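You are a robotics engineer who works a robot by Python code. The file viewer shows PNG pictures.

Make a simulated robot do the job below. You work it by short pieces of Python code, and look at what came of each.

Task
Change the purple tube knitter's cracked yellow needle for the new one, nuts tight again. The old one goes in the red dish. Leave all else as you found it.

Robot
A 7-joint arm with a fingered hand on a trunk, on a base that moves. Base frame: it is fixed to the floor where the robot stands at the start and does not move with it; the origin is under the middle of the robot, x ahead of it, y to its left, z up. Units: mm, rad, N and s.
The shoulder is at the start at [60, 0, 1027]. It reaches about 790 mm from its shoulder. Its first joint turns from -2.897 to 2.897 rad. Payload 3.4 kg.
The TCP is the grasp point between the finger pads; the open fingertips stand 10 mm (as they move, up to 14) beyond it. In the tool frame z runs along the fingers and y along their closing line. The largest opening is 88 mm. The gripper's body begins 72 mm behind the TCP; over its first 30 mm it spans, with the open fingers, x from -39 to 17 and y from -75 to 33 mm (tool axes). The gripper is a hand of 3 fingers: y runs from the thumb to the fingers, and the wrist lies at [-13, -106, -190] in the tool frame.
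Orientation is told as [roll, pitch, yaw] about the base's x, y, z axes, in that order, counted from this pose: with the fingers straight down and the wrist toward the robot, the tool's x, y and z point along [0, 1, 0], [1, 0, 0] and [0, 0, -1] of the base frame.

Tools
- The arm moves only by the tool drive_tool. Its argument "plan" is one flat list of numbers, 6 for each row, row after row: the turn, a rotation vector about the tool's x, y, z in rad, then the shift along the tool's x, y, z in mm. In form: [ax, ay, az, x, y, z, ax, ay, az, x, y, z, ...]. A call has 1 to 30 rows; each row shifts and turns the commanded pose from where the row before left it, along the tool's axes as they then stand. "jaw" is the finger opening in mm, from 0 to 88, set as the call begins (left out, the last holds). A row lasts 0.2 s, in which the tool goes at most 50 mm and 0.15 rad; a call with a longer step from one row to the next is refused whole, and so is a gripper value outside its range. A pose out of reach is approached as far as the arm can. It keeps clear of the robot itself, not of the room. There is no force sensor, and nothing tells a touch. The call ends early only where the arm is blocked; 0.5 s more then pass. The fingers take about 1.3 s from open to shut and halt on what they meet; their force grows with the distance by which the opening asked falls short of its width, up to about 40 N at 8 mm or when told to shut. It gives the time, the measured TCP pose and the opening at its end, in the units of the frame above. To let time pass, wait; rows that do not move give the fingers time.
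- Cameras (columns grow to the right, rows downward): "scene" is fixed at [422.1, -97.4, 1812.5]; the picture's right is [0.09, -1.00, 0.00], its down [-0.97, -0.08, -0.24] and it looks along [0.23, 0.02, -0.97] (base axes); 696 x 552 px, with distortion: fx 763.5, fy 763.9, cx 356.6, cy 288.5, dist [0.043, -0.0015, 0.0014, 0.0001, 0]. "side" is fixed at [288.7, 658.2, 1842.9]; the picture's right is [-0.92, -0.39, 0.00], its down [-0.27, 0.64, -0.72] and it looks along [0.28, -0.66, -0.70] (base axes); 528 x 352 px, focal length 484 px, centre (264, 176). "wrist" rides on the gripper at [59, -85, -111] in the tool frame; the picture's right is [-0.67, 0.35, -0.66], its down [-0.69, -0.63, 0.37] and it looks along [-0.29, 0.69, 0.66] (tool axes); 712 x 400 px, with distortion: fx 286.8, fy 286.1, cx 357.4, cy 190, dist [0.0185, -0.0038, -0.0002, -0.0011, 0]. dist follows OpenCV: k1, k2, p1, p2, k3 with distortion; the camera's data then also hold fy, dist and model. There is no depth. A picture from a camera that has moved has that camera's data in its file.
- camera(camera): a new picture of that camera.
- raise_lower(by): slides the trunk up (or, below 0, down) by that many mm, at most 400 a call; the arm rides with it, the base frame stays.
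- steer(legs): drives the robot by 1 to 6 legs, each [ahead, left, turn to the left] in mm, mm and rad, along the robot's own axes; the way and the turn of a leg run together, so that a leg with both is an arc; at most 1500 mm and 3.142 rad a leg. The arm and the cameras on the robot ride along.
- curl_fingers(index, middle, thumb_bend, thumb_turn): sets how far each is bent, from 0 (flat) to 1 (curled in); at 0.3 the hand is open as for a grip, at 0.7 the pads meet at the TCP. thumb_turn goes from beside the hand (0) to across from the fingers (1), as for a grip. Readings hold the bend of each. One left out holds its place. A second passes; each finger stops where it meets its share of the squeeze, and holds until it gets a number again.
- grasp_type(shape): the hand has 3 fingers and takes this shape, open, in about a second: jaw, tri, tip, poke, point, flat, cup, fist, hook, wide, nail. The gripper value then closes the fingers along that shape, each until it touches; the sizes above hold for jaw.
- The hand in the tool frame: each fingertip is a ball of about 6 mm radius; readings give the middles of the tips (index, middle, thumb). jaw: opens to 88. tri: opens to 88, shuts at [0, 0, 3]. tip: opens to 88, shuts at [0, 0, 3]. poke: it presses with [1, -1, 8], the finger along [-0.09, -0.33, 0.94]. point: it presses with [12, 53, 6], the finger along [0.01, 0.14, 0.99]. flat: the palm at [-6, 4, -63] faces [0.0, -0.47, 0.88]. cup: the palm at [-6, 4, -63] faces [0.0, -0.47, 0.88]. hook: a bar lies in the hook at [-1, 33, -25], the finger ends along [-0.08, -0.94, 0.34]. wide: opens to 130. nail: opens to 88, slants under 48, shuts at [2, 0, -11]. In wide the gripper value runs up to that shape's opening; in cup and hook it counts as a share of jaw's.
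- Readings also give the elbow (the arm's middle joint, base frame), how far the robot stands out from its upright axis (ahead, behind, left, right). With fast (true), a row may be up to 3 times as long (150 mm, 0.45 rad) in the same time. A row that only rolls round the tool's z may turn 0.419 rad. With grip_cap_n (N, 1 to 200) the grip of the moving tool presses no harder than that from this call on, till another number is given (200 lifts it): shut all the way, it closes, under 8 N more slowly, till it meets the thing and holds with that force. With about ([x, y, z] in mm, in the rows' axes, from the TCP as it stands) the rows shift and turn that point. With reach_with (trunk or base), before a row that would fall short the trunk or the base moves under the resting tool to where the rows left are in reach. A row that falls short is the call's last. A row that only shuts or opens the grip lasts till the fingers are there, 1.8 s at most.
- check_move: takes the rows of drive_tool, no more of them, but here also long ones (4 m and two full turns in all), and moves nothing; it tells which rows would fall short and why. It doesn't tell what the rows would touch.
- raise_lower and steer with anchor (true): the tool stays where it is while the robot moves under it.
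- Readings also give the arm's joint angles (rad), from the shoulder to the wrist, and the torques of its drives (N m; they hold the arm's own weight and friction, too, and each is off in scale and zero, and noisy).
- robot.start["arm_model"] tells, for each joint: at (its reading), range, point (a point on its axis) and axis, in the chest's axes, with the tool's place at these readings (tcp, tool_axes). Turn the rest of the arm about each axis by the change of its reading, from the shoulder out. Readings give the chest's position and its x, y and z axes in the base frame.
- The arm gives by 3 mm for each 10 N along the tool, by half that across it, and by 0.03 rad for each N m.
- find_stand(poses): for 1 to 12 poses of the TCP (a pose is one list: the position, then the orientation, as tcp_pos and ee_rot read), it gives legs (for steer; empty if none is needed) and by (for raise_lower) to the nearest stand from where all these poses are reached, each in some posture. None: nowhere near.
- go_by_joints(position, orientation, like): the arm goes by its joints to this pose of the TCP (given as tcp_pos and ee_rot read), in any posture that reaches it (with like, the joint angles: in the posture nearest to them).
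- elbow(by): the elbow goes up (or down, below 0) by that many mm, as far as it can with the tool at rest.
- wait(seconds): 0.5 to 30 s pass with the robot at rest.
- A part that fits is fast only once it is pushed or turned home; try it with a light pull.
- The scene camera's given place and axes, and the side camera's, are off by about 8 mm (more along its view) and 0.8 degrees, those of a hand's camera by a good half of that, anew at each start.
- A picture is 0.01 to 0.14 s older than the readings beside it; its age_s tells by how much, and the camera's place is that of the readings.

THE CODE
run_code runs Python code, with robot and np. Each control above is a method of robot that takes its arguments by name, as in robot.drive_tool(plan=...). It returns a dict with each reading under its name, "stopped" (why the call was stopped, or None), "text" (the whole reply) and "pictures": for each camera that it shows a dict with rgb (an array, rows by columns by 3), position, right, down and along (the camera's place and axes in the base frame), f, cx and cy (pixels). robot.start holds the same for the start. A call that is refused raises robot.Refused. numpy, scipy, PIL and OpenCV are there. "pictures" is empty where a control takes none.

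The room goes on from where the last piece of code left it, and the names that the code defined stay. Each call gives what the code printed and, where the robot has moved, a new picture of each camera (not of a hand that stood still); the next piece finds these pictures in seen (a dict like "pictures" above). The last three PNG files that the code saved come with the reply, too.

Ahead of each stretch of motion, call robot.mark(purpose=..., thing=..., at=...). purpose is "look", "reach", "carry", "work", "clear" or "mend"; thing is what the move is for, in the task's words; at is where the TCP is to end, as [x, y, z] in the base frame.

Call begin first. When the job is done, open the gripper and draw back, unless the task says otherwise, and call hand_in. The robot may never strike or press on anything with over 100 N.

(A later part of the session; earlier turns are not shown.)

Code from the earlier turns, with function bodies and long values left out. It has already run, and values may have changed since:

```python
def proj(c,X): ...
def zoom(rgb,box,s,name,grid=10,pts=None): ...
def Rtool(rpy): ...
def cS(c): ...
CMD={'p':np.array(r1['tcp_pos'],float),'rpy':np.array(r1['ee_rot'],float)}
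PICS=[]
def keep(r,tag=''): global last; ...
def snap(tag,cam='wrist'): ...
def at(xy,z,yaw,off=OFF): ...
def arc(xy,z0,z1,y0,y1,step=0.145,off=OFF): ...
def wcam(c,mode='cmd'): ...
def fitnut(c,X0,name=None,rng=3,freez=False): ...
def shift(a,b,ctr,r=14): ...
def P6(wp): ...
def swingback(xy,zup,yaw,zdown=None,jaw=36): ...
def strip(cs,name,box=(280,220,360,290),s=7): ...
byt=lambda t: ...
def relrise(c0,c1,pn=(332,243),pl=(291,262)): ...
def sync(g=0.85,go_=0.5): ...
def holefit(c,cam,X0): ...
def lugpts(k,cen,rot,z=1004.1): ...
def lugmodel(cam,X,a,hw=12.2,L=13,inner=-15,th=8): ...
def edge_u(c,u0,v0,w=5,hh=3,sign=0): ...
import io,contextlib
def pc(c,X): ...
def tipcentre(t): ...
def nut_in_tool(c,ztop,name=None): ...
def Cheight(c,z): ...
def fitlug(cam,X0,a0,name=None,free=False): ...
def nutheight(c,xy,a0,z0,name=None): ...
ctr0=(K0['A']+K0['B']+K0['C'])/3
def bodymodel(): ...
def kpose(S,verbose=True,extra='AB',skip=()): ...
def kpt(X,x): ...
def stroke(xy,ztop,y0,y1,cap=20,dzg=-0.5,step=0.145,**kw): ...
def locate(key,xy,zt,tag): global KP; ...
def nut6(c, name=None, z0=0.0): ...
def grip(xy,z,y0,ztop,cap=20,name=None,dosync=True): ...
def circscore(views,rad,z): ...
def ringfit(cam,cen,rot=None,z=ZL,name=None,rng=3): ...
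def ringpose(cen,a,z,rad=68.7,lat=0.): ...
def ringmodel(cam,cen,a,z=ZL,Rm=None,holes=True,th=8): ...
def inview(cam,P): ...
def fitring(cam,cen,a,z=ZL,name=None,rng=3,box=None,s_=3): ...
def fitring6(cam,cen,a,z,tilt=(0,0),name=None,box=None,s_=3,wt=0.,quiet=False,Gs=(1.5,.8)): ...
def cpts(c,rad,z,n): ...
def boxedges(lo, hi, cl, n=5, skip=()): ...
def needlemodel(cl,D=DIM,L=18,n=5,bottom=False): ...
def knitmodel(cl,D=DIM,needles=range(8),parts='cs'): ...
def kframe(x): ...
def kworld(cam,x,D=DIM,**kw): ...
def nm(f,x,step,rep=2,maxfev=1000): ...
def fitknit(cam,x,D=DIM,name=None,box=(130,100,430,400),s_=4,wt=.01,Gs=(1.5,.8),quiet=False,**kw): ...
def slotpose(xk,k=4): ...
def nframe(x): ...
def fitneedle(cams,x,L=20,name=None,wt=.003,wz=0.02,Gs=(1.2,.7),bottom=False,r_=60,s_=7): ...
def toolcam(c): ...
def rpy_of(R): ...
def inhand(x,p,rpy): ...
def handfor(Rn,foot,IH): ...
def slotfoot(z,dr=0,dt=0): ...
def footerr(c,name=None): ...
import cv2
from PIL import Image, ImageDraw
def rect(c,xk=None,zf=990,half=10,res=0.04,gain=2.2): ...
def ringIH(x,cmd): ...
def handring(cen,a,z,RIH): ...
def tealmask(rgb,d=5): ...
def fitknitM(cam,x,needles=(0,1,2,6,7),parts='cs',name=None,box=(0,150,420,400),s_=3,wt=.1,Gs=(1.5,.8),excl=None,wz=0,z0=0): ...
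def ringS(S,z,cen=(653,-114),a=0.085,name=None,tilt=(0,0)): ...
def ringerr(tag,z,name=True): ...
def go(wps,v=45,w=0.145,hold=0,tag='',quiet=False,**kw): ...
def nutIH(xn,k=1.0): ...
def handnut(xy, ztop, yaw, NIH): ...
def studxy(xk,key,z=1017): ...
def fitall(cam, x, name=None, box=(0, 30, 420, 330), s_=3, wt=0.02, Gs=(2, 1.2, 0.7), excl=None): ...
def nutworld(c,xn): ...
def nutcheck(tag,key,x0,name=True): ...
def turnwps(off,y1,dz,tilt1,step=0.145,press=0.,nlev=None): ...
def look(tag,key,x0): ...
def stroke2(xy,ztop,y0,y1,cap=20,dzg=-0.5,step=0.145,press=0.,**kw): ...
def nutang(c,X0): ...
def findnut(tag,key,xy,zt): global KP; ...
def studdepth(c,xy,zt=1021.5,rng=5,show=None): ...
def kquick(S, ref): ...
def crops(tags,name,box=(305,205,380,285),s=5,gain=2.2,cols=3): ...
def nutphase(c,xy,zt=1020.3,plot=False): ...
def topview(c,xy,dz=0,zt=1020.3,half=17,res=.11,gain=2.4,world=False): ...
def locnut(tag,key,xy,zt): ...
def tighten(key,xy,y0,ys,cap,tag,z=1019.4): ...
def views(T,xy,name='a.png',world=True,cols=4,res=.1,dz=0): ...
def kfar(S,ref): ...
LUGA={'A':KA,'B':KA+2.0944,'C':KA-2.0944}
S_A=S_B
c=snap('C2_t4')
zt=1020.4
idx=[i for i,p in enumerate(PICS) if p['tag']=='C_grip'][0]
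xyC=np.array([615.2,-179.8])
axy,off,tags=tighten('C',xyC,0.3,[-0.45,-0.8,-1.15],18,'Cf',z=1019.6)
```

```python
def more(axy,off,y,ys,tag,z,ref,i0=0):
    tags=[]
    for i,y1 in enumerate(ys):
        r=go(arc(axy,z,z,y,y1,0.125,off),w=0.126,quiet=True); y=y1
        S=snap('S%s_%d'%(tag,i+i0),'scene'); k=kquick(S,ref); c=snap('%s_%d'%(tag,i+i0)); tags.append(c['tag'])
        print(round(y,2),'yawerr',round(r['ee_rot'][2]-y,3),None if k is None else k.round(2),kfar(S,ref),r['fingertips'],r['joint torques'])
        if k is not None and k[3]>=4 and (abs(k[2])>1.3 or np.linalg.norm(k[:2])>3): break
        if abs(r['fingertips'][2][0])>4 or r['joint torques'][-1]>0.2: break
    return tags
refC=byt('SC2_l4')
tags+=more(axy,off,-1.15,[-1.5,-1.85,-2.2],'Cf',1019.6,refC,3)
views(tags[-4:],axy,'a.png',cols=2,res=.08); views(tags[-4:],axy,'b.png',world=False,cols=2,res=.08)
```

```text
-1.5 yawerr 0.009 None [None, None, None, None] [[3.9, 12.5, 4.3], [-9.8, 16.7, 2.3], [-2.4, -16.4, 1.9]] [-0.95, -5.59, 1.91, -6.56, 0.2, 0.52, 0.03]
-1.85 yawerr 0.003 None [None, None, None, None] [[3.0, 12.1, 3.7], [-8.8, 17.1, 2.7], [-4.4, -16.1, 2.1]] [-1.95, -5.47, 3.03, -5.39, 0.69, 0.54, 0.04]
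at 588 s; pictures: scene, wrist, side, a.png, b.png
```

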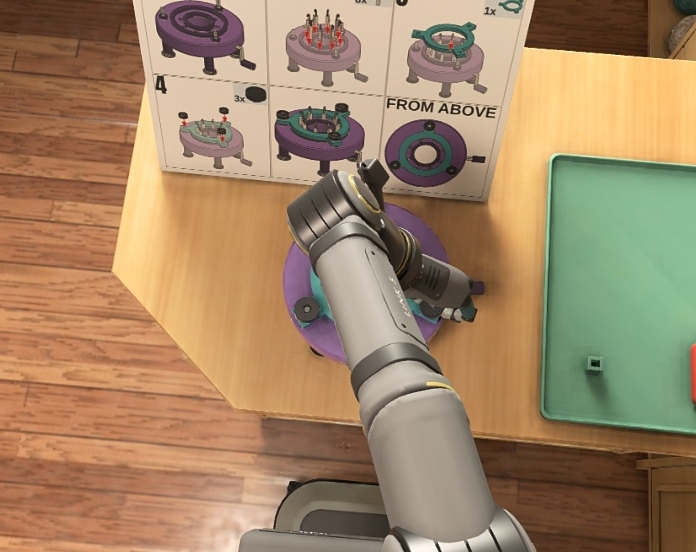

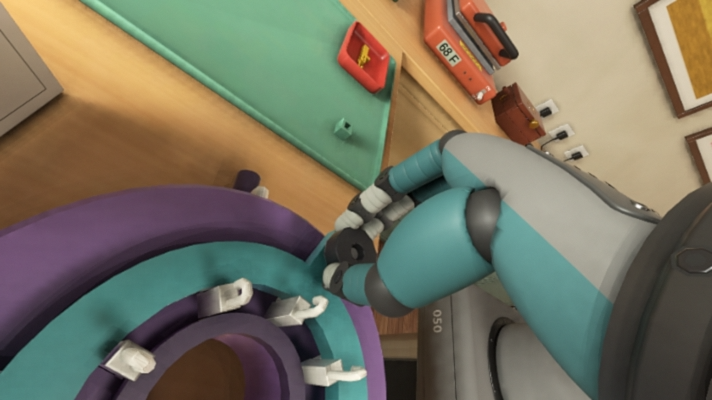

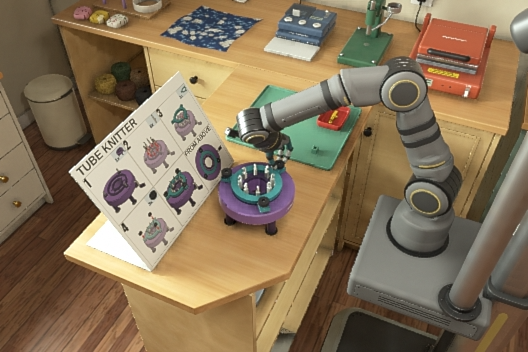

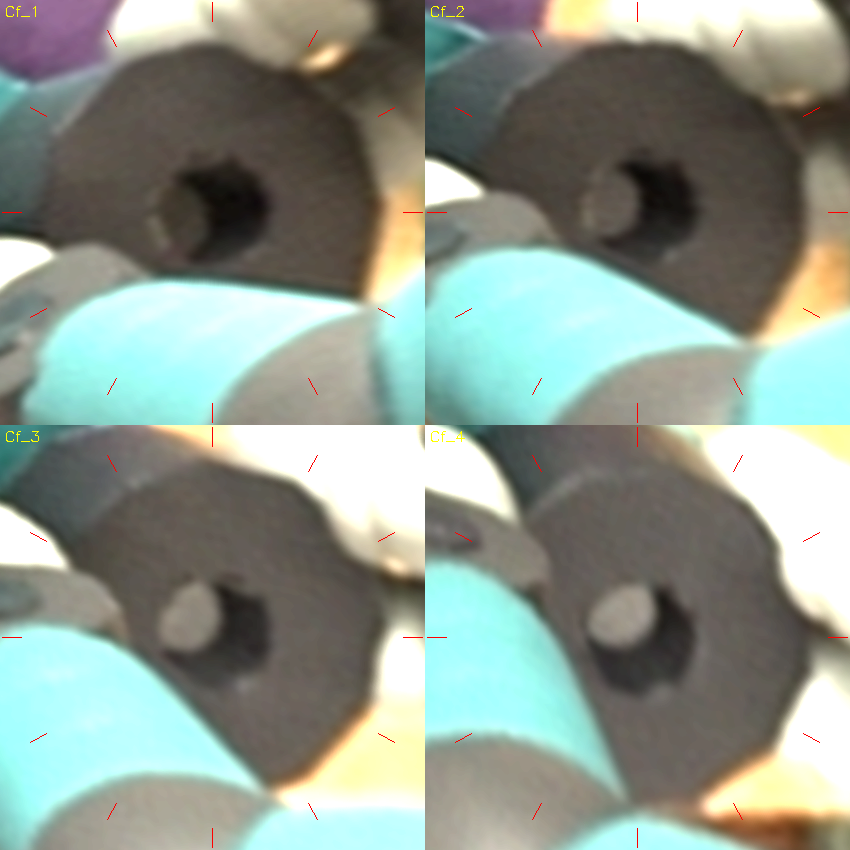

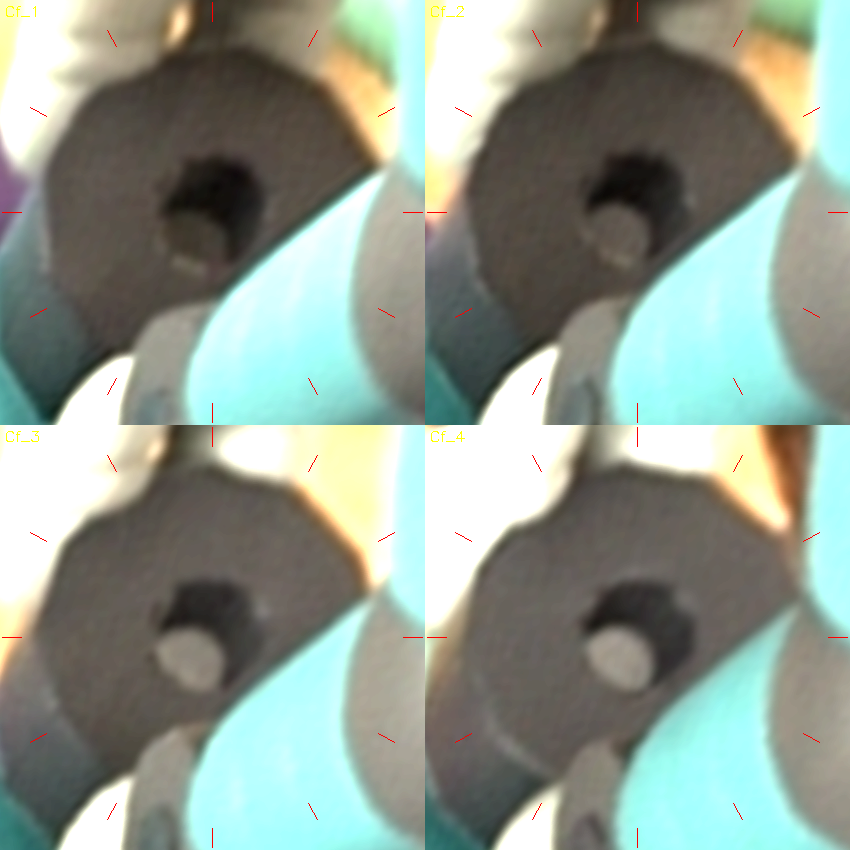

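```python
go([(CMD['p'],CMD['rpy'])]+arc(axy,1019.6,1019.6,-1.85,-1.35,0.126,off),w=0.127,jaw=32,quiet=True)
c=snap('Cg_open'); X=fitnut(wcam(c,'read'),[*axy,1020.3],rng=3); print(axy,last['tcp_pos'],CMD['p'])
xyC=X[:2]*.6+axy*.4
axy,off=grip(xyC,1019.2,-1.35,1020.0,26); PICS[-1]['tag']='Cg_g'
r=go(arc(axy,1019.2,1019.2,-1.35,-1.7,0.088,off),w=0.09)
c=snap('Cg_0'); print(r['fingertips'],r['joint torques'])
S=snap('SCg_0','scene'); print(shift(refC['rgb'],S['rgb'],(305,310),13))
views(['Cf_4','Cg_open','Cg_g','Cg_0'],axy,'a.png',cols=2,res=.07)
```

```text
nut [ 612.66 -180.89 1020.3 ] ang 13.2 score 0.583
[ 615.386 -179.901] [618.0, -177.5, 1018.2] [ 618.603 -178.463 1019.6  ]
t 593.1 err before [ 1.  -0.1 -0.5] after [ 0.1 -1.1 -0.6] pic [-0.7 -1.7 -2.2] tips [-0.  -1.6] 16.0 axis [ 614.  -180.2]
t 594.6 tcp [614.3, -180.1, 1019.5] rot [0.0, 0.002, -1.696] err [0.1 1.7 0.3] [0.    0.002 0.004] gap 14.5 stop None
[[7.1, 10.5, 3.1], [-8.9, 13.2, 3.9], [-4.8, -17.8, 1.8]] [0.94, -6.77, 0.63, -6.57, -0.37, 0.46, 0.14]
(array([-0.92, -0.27], dtype=float32), 0.857)
at 595 s; pictures: scene, wrist, side, a.png
```

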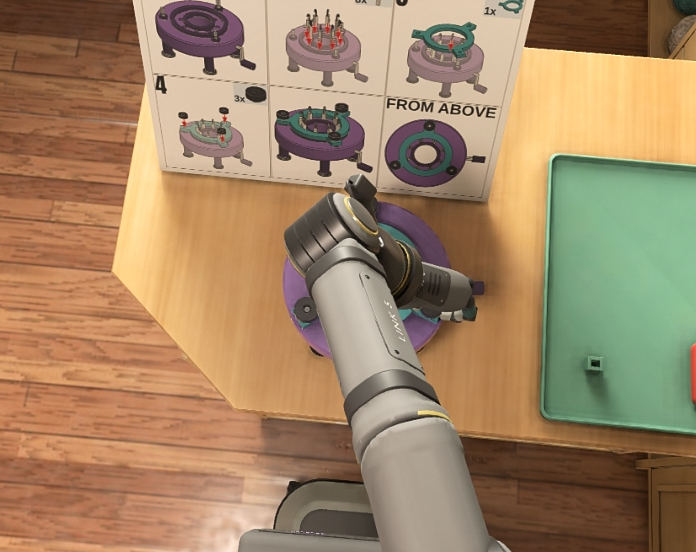

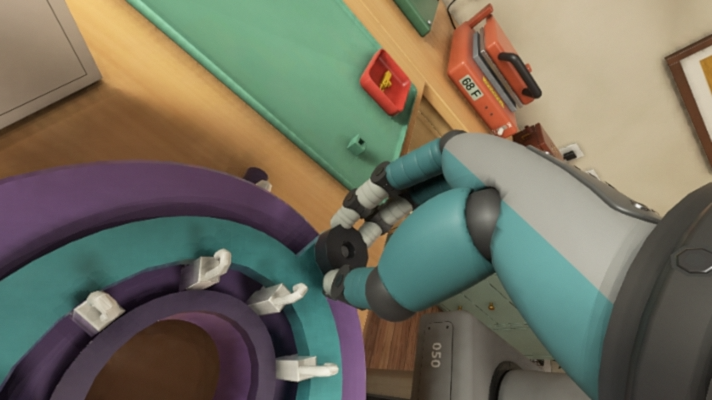

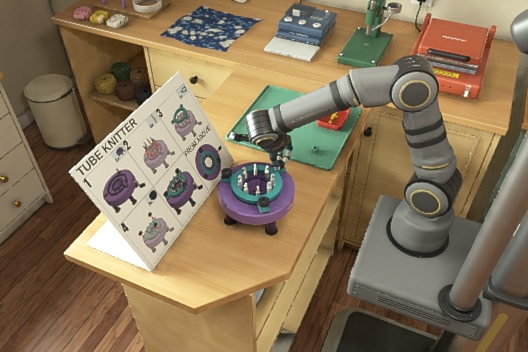

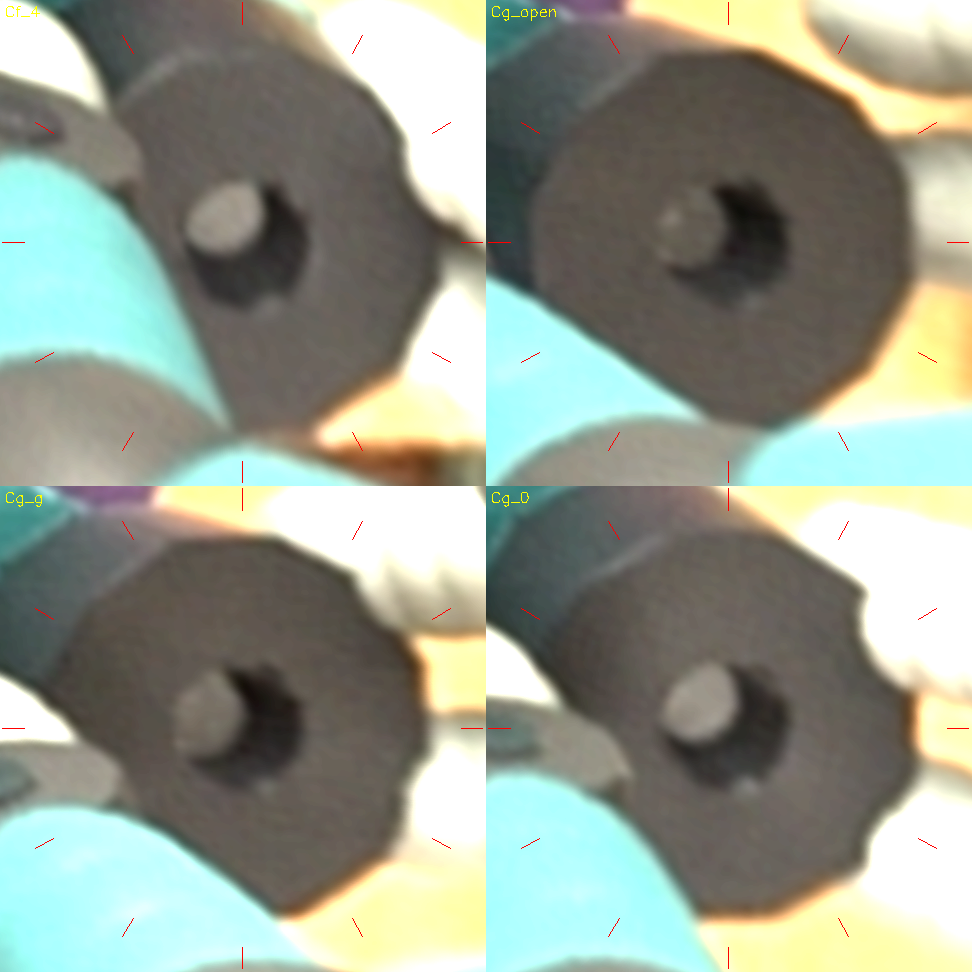

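```python
def topview2(c,xy,ang,res=.085,gain=2.0,half=17,label=''):
    cam=wcam(c,'read')
    with contextlib.redirect_stdout(io.StringIO()): X=fitnut(cam,[xy[0],xy[1],1020.3],rng=4)
    g=np.arange(-half,half,res); A,B=np.meshgrid(g,g)
    ex=np.array([np.cos(ang),np.sin(ang),0]); ey=np.array([-np.sin(ang),np.cos(ang),0])
    P=X-B.reshape(-1,1)*ex-A.reshape(-1,1)*ey; uv=proj(cam,P).astype(np.float32)
    im=cv2.remap(c['rgb'],uv[:,0].reshape(A.shape),uv[:,1].reshape(A.shape),cv2.INTER_LANCZOS4); im=np.clip(im*gain,0,255).astype(np.uint8)
    for a in range(0,360,10):
        p=lambda r:(int((half+r*np.cos(np.radians(a)))/res),int((half+r*np.sin(np.radians(a)))/res)); cv2.line(im,p(15.0 if a%30==0 else 16),p(16.8),(255,0,0),1)
    cv2.putText(im,c['tag']+label,(4,16),cv2.FONT_HERSHEY_SIMPLEX,.5,(0,0,255),1); return im
rows=[[('A_low0',(728.2,-111.4),3.6),('A2_l6',(733.5,-105.8),6.0),('A2_h3',(723.4,-98.8),8.3)],
      [('B_low0',(607.6,-52.7),4.0),('B2_l4',(596,-43.8),7.7),('Bf_open',(600,-44.6),7.2)],
      [('C_low',(622,-187.4),6.2),('C2_l4',(615.9,-181),7.1),('Cg_open',(613,-180.9),7.1)]]
Image.fromarray(np.vstack([np.hstack([topview2(byt(t),xy,np.radians(a)) for t,xy,a in r_]) for r_ in rows])).save('a.png')
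T=['Bf_g','Bf_0','Bf_1','Bf_2','Bg_g','Bg_0']
ims=[topview2(byt(t),(597,-44.5),0,gain=1.6) for t in T]
Image.fromarray(np.vstack([np.hstack(ims[:3]),np.hstack(ims[3:])])).save('b.png')
T=['Cf_1','Cf_2','Cf_3','Cf_4','Cg_g','Cg_0']
ims=[topview2(byt(t),axy,0,gain=2) for t in T]
Image.fromarray(np.vstack([np.hstack(ims[:3]),np.hstack(ims[3:])])).save('c.png')
```

```text
at 595 s; pictures: a.png, b.png, c.png
```

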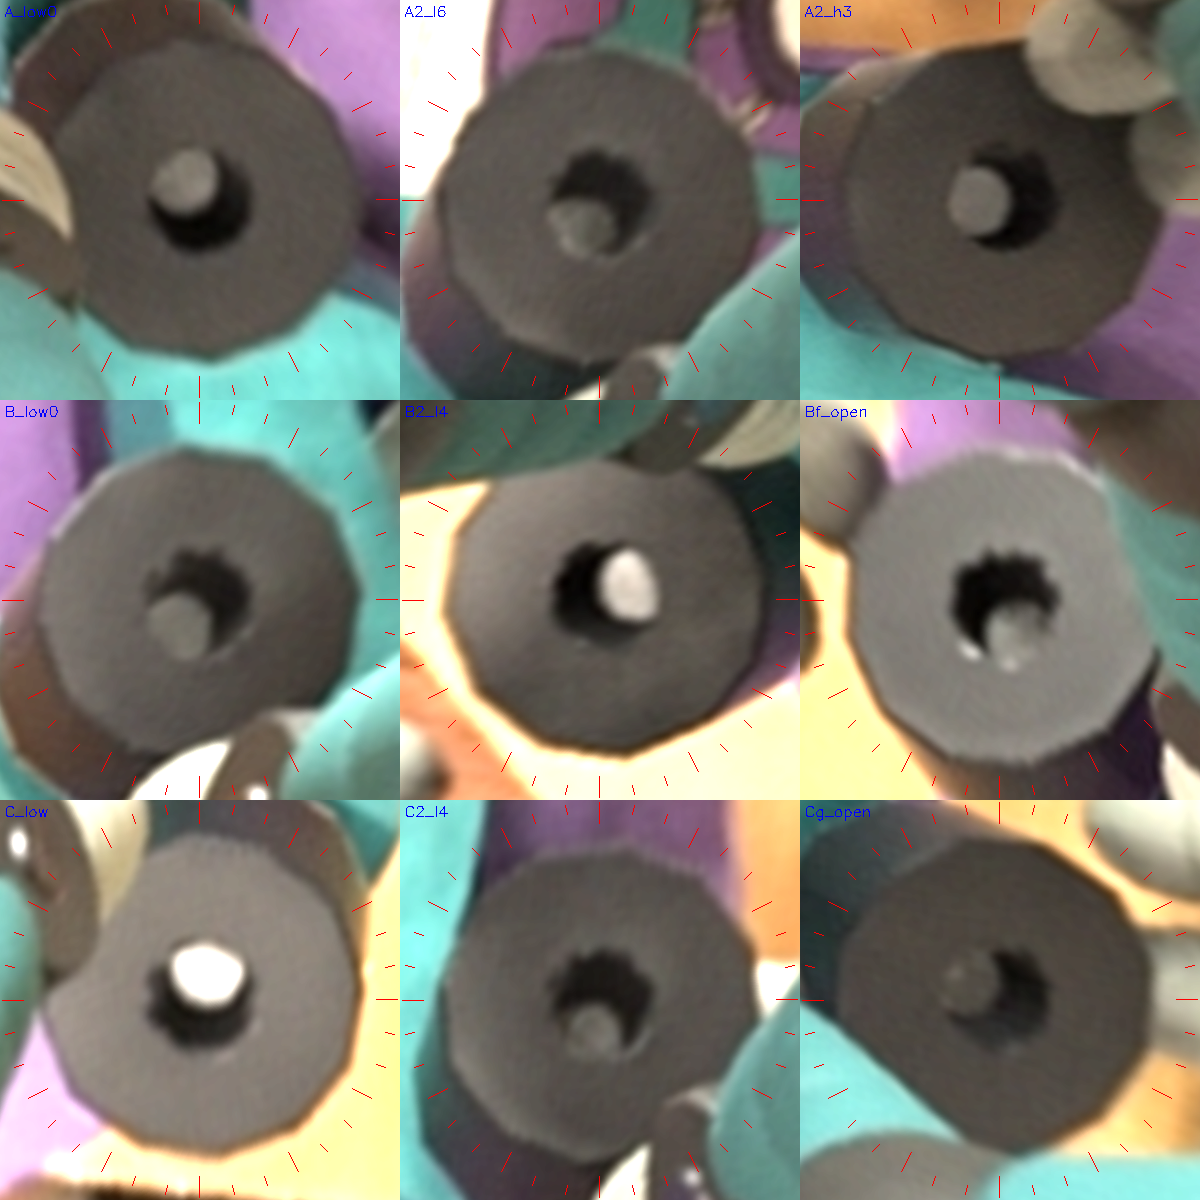

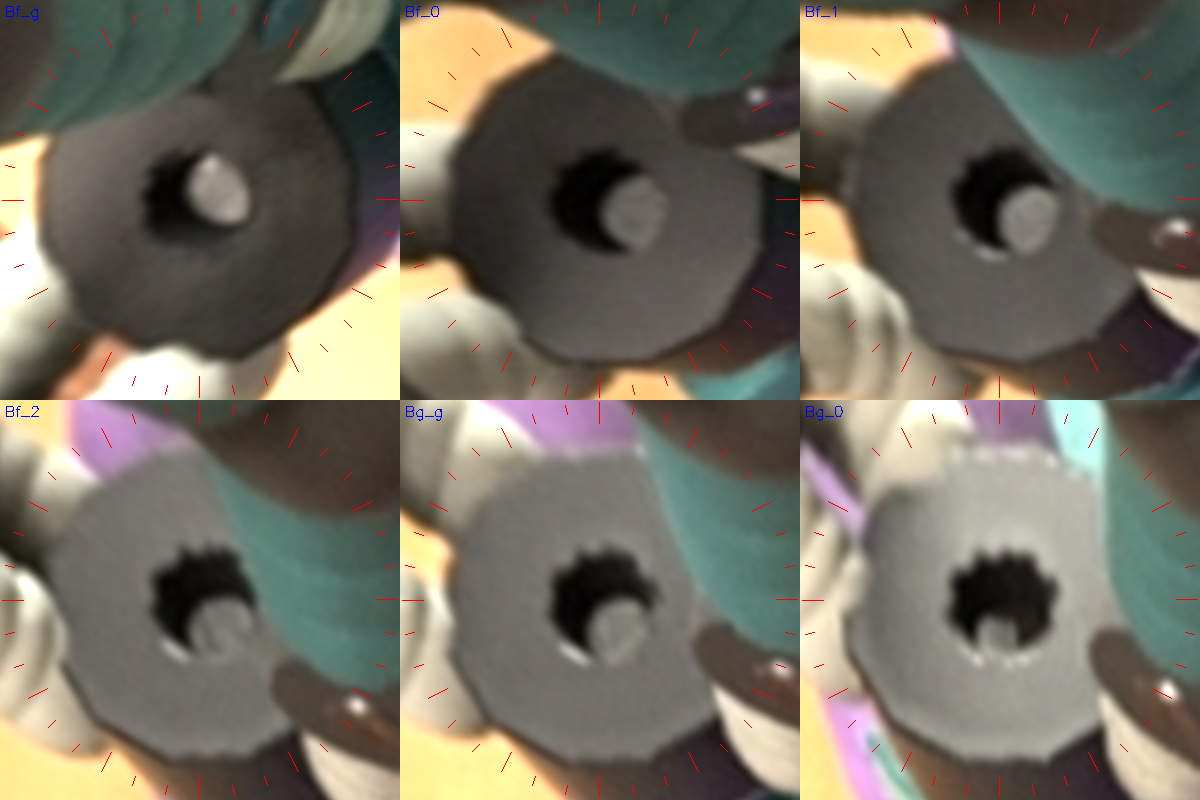

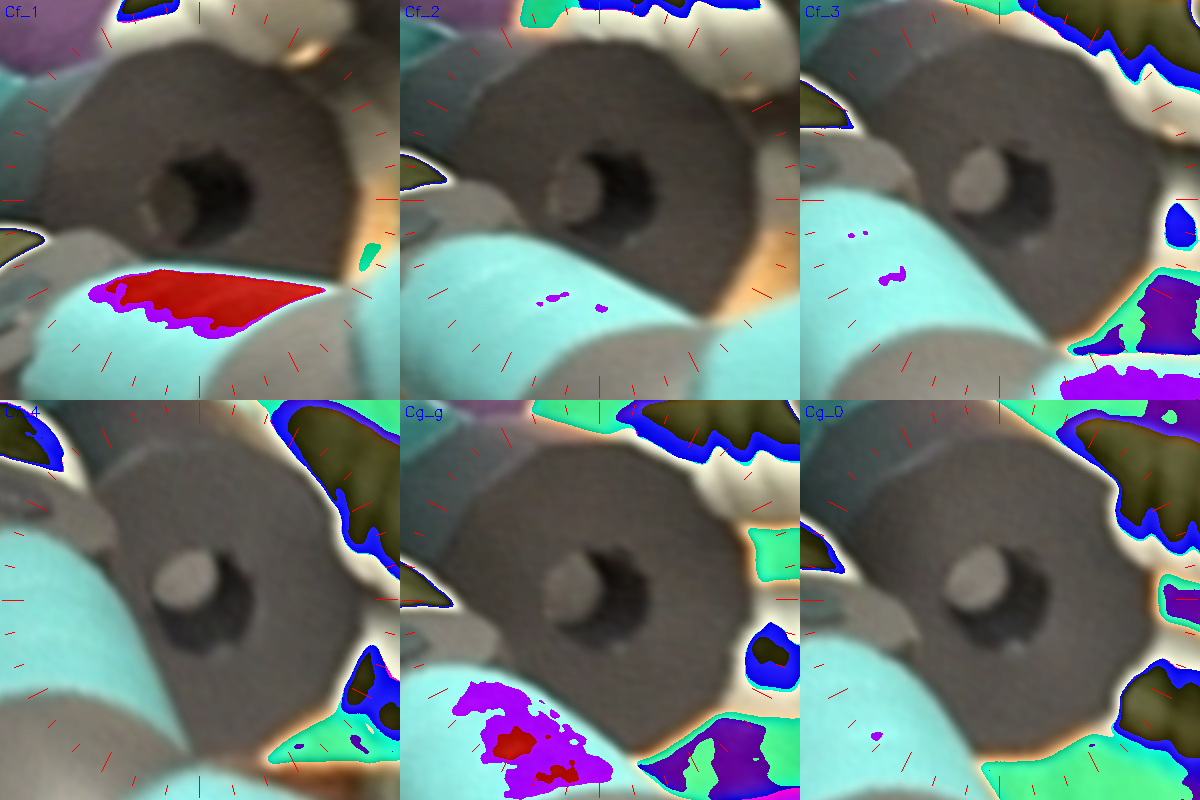

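```python
r=go(arc(axy,1019.2,1019.2,-1.7,-1.87,0.06,off),w=0.061)
c=snap('Cg_1'); print(r['fingertips'],r['joint torques'])
S=snap('SCg_1','scene'); print(shift(byt('SCg_0')['rgb'],S['rgb'],(303,312),10))
D=snap('DCg_1','side')
T=['Cg_g','Cg_0','Cg_1']
Image.fromarray(np.hstack([topview2(byt(t),axy,0,gain=2.0,res=.07) for t in T])).save('a.png')
```

```text
t 595.8 tcp [613.6, -187.0, 1020.3] rot [0.002, -0.002, -1.87] err [-0.4 -5.2  1.1] [ 0.002 -0.002  0.   ] gap 10.4 stop None
[[3.1, 4.4, 0.1], [-9.1, 4.9, 1.7], [11.3, 8.5, -7.1]] [-3.71, -7.0, 4.52, -8.7, 0.34, -0.83, -0.02]
None
at 596 s; pictures: scene, wrist, side, a.png
```

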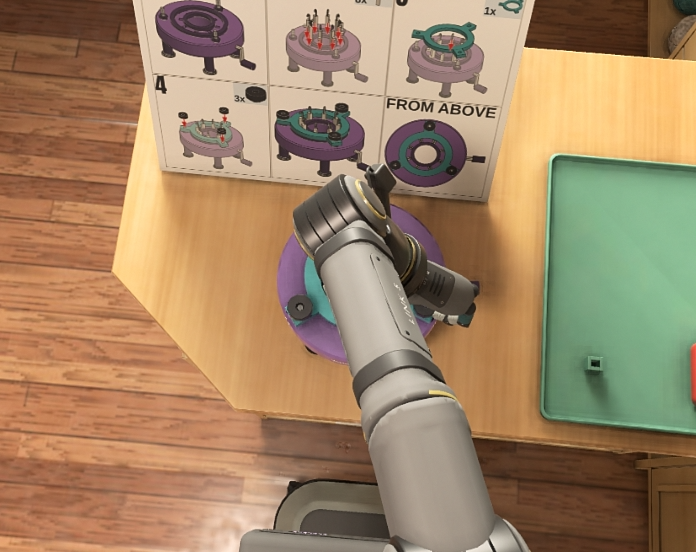

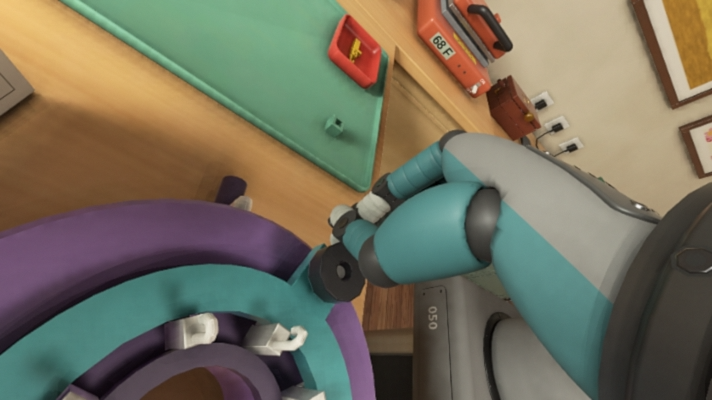

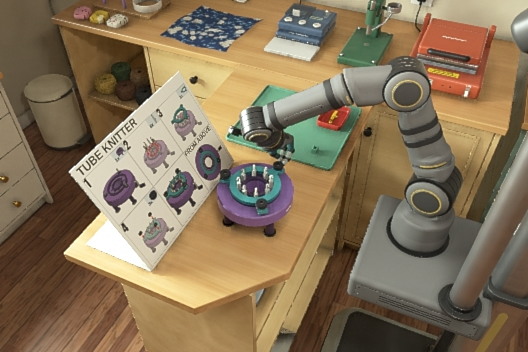

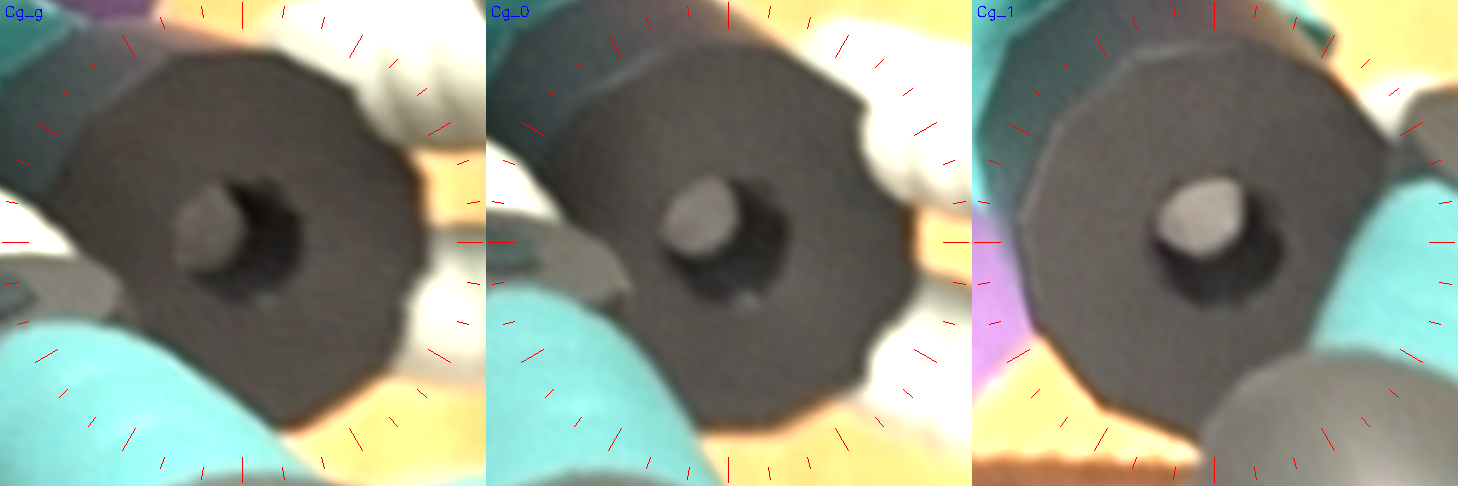

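```python
c=byt('Cg_1'); X=fitnut(wcam(c,'read'),[620,-172,1020.4],rng=6)
print('nut in tool',(Rtool(last['ee_rot']).T@(X-np.array(last['tcp_pos']))).round(1))
robot.mark(purpose='mend',thing='nut',at=[float(X[0]),float(X[1]),1018.5])
p=CMD['p'].copy(); away=Rtool(CMD['rpy'])@[0,1,0]
go([(p+away*5+[0,0,5],CMD['rpy'],8),(p+away*5+[0,0,24],CMD['rpy'],20)],grip_cap_n=8)
sync(.7,1.0)
go([at(X[:2],1042,-1.0),at(X[:2],1041,-0.1),at(X[:2],1028,-0.1)+(8,)],w=0.15,jaw=36)
c=snap('Ch_low'); print(nutheight(c,X[:2],LUGA['C'],1020.3))
XC=fitnut(wcam(c,'read'),[*X[:2],1020.3],rng=4)
S_C=snap('S_Cslip','scene')
EX=np.zeros((552,696),bool); EX[245:,400:]=True
xs=fitall(cS(S_C),np.r_[646,-101,-1.8,np.radians(6)*70,0,0],'b.png',box=(270,185,470,375),s_=5,wt=1,Gs=(2,1.2,.7),excl=EX)
Image.fromarray(np.hstack([topview2(byt('Cg_open'),(613,-180.9),np.radians(7.1),res=.07),topview2(byt('Cg_1'),X[:2],xs[3]/70,res=.07),topview2(c,XC[:2],xs[3]/70,res=.07)])).save('a.png')
```

```text
nut [ 615.53 -173.71 1020.4 ] ang 14.9 score 0.43
nut in tool [ -2.1 -13.3  -0.1]
t 597.1 tcp [611.6, -186.5, 1042.0] rot [0.0, 0.008, -1.872] err [-0.9  0.1 -1.2] [ 0.     0.008 -0.002] gap 0.1 stop None
t 600.5 tcp [616.7, -174.3, 1029.2] rot [-0.007, -0.003, -0.103] err [ 1.1 -1.6  1.2] [-0.007 -0.003 -0.003] gap 34.1 stop None
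(array([ 614.44, -172.71]), np.float64(-114.4), np.float64(0.7), np.float64(1021.42), array([-0.42, -0.47]))
nut [ 614.72 -173.8  1020.3 ] ang 23.5 score 0.708
all [ 645.85 -100.8    -1.41] ang 5.45 tilt [-0.  0.] ring [-0.05  0.15  0.09] score 0.855 737
at 600 s; pictures: scene, wrist, side, b.png, a.png
```

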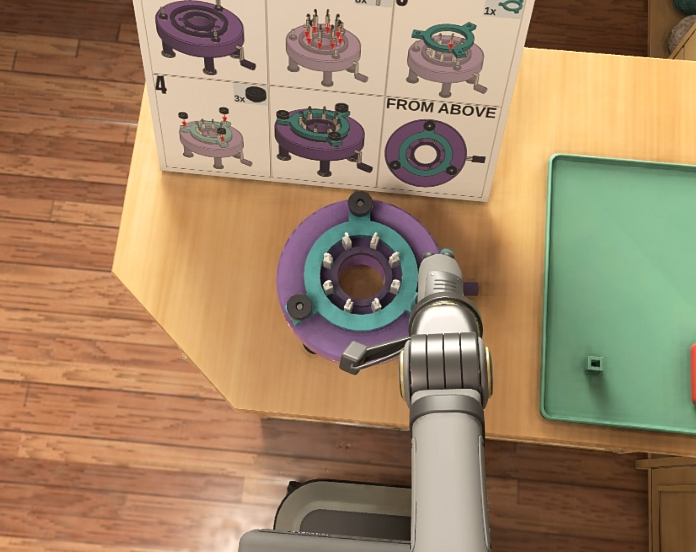

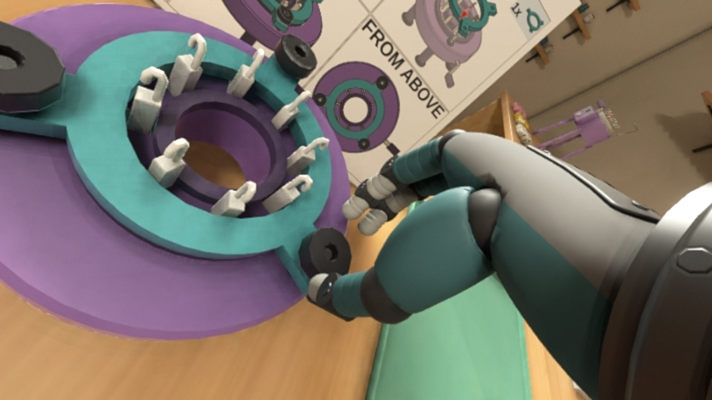

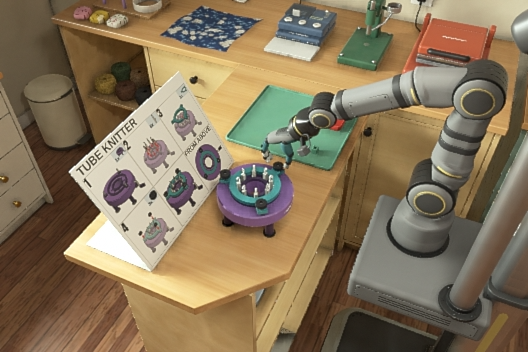

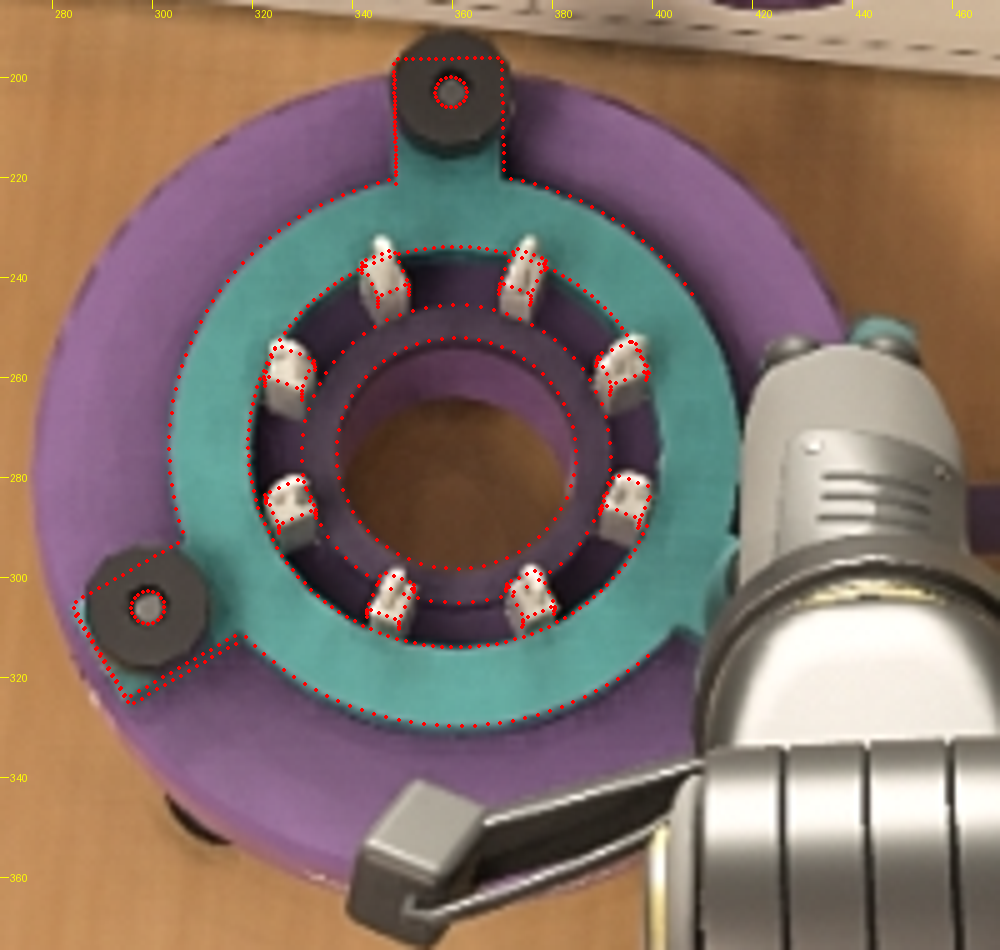

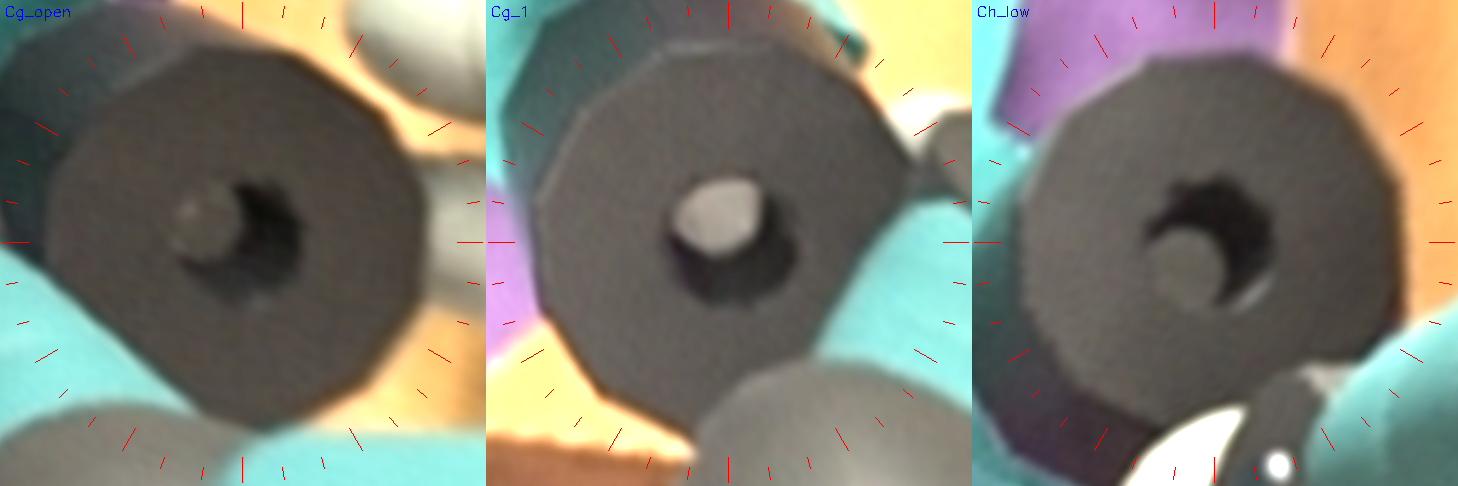

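```python
KC=np.array([645.5,-100.8]); KA=np.radians(5.45); KP=np.r_[KC-ctr0[:2],KA-np.radians(6.15)]
LUGA={'A':KA,'B':KA+2.0944,'C':KA-2.0944}
SC=KC+78*np.array([np.cos(KA-2.0944),np.sin(KA-2.0944)]); SB=KC+78*np.array([np.cos(KA+2.0944),np.sin(KA+2.0944)]); print(SC,SB)
def grip2(xy,z,y0,jaw,cap,tag):
    sync(.7)
    go([at(xy,z,y0)],v=8,quiet=True)
    r=go([],hold=1,jaw=jaw,grip_cap_n=cap,quiet=True)
    c=snap(tag); o=nut_in_tool(c,1020.6); tc,rad=tipcentre(r['fingertips'])
    off=np.array([o[0]*.8+tc[0]*.2,(o[1]+tc[1]+.6)/2,0])
    axy=(np.array(r['tcp_pos'])+Rtool(r['ee_rot'])@off)[:2]
    print('err',(np.array(r['tcp_pos'])-CMD['p']).round(1),'pic',o.round(1),'tips',tc.round(1),round(rad,1),'gap',r['finger_gap'],'axis',axy.round(1),r['fingertips'],r['joint torques'])
    return (axy+np.array(xy))/2,off
def pieces(axy,off,y,ys,tag,z,ref,i0=0):
    tags=[]
    for i,y1 in enumerate(ys):
        r=go(arc(axy,z,z,y,y1,0.09,off),w=0.091,quiet=True); y=y1
        S=snap('S%s_%d'%(tag,i+i0),'scene'); k=kquick(S,ref); c=snap('%s_%d'%(tag,i+i0)); tags.append(c['tag'])
        print(round(y,2),'yawerr',round(r['ee_rot'][2]-y,3),None if k is None else k.round(2),r['fingertips'],r['joint torques'])
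        if k is not None and k[3]>=4 and (abs(k[2])>1.3 or np.linalg.norm(k[:2])>3): break
        if abs(r['fingertips'][2][0])>6.5 or r['joint torques'][-1]>0.22: break
    return tags
robot.mark(purpose='work',thing='nut',at=[float(SC[0]),float(SC[1]),1018.2])
xyC=(XC[:2]+SC)/2
axy,off=grip2(xyC,1018.2,-0.1,13,22,'Ch_g')
tags=['Ch_g']+pieces(axy,off,-0.1,[-0.45,-0.62],'Ch',1018.2,S_C)
Image.fromarray(np.hstack([topview2(byt(t),axy,KA,res=.07) for t in tags])).save('a.png')
```

```text
[ 613.092 -171.749] [600.26 -37.26]
err [ 0.1  0.3 -0.1] pic [-1.1  0.8 -2.5] tips [-1.6  0.2] 17.0 gap 18.9 axis [ 614.8 -172.8] [[6.1, 15.4, 2.9], [-9.9, 15.1, 2.8], [0.2, -16.7, 3.1]] [-0.26, -3.36, 0.5, -9.09, 0.0, -0.9, 0.06]
-0.45 yawerr 0.008 [ 0.04  0.01  0.01 10.  ] [[5.1, 14.1, 2.6], [-8.8, 16.1, 2.8], [-5.5, -16.0, 1.8]] [1.21, -3.11, -0.9, -8.01, -0.18, -0.54, 0.21]
-0.62 yawerr 0.011 [ 0.05 -0.   -0.01  8.  ] [[6.1, 13.9, 3.3], [-8.8, 16.1, 2.8], [-5.8, -15.7, 1.7]] [0.98, -3.27, -0.45, -8.4, -0.26, -0.22, 0.35]
at 605 s; pictures: scene, wrist, side, a.png
```

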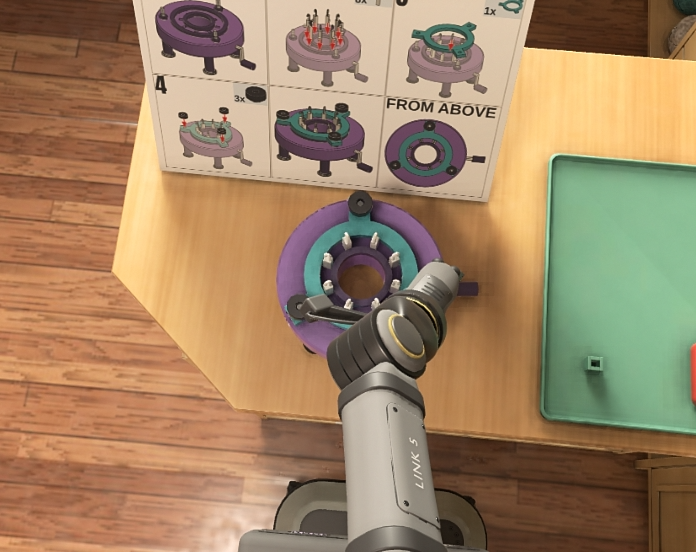

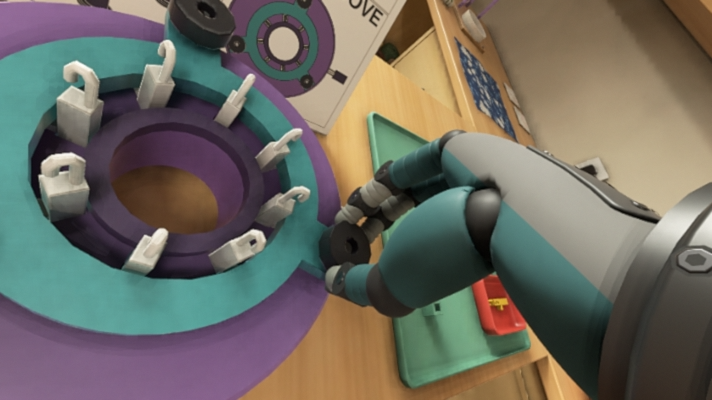

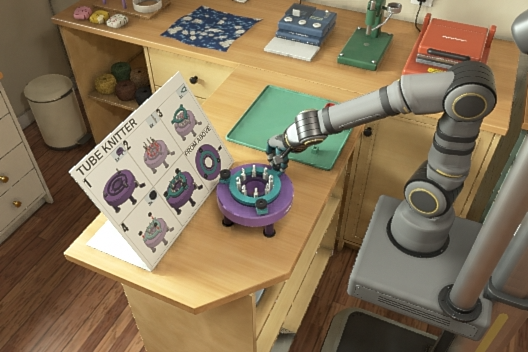

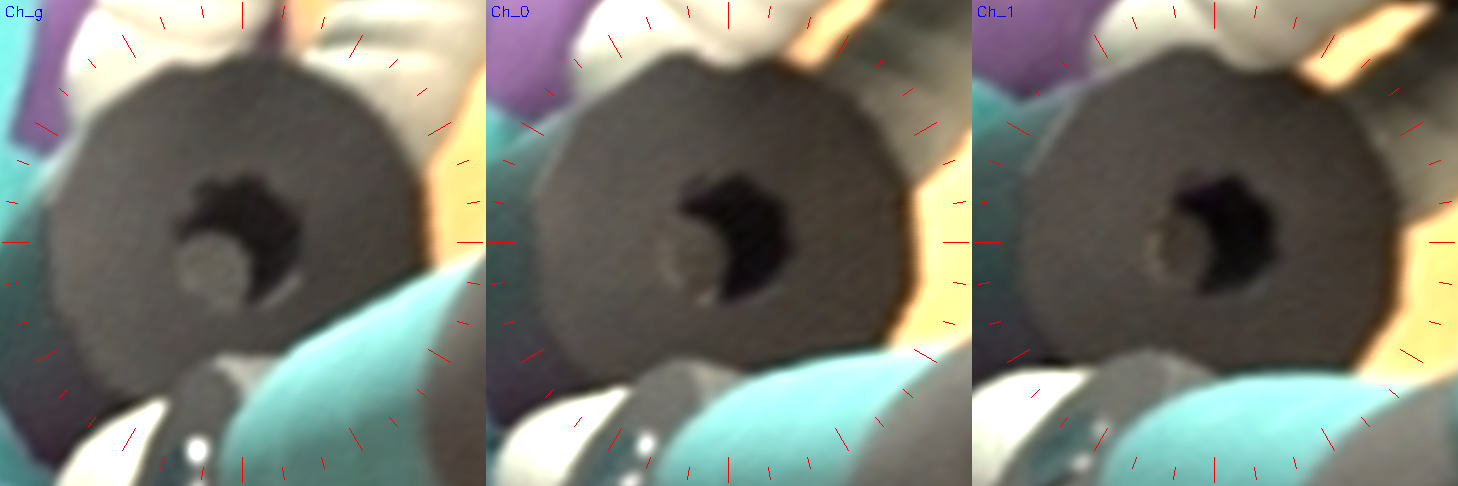

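```python
tags+=pieces(axy,off,-0.62,[-0.77],'Ch',1018.2,S_C,2)
Image.fromarray(np.hstack([topview2(byt(t),axy,KA,res=.07) for t in tags[-3:]])).save('a.png')
```

```text
-0.77 yawerr -0.001 [-3.05 -1.01 -2.55  6.  ] [[4.6, 6.1, 0.5], [-9.4, 9.4, 2.2], [10.9, 9.7, -7.2]] [-1.52, -3.68, 1.71, -6.42, 0.22, 0.09, 0.0]
at 606 s; pictures: scene, wrist, side, a.png
```

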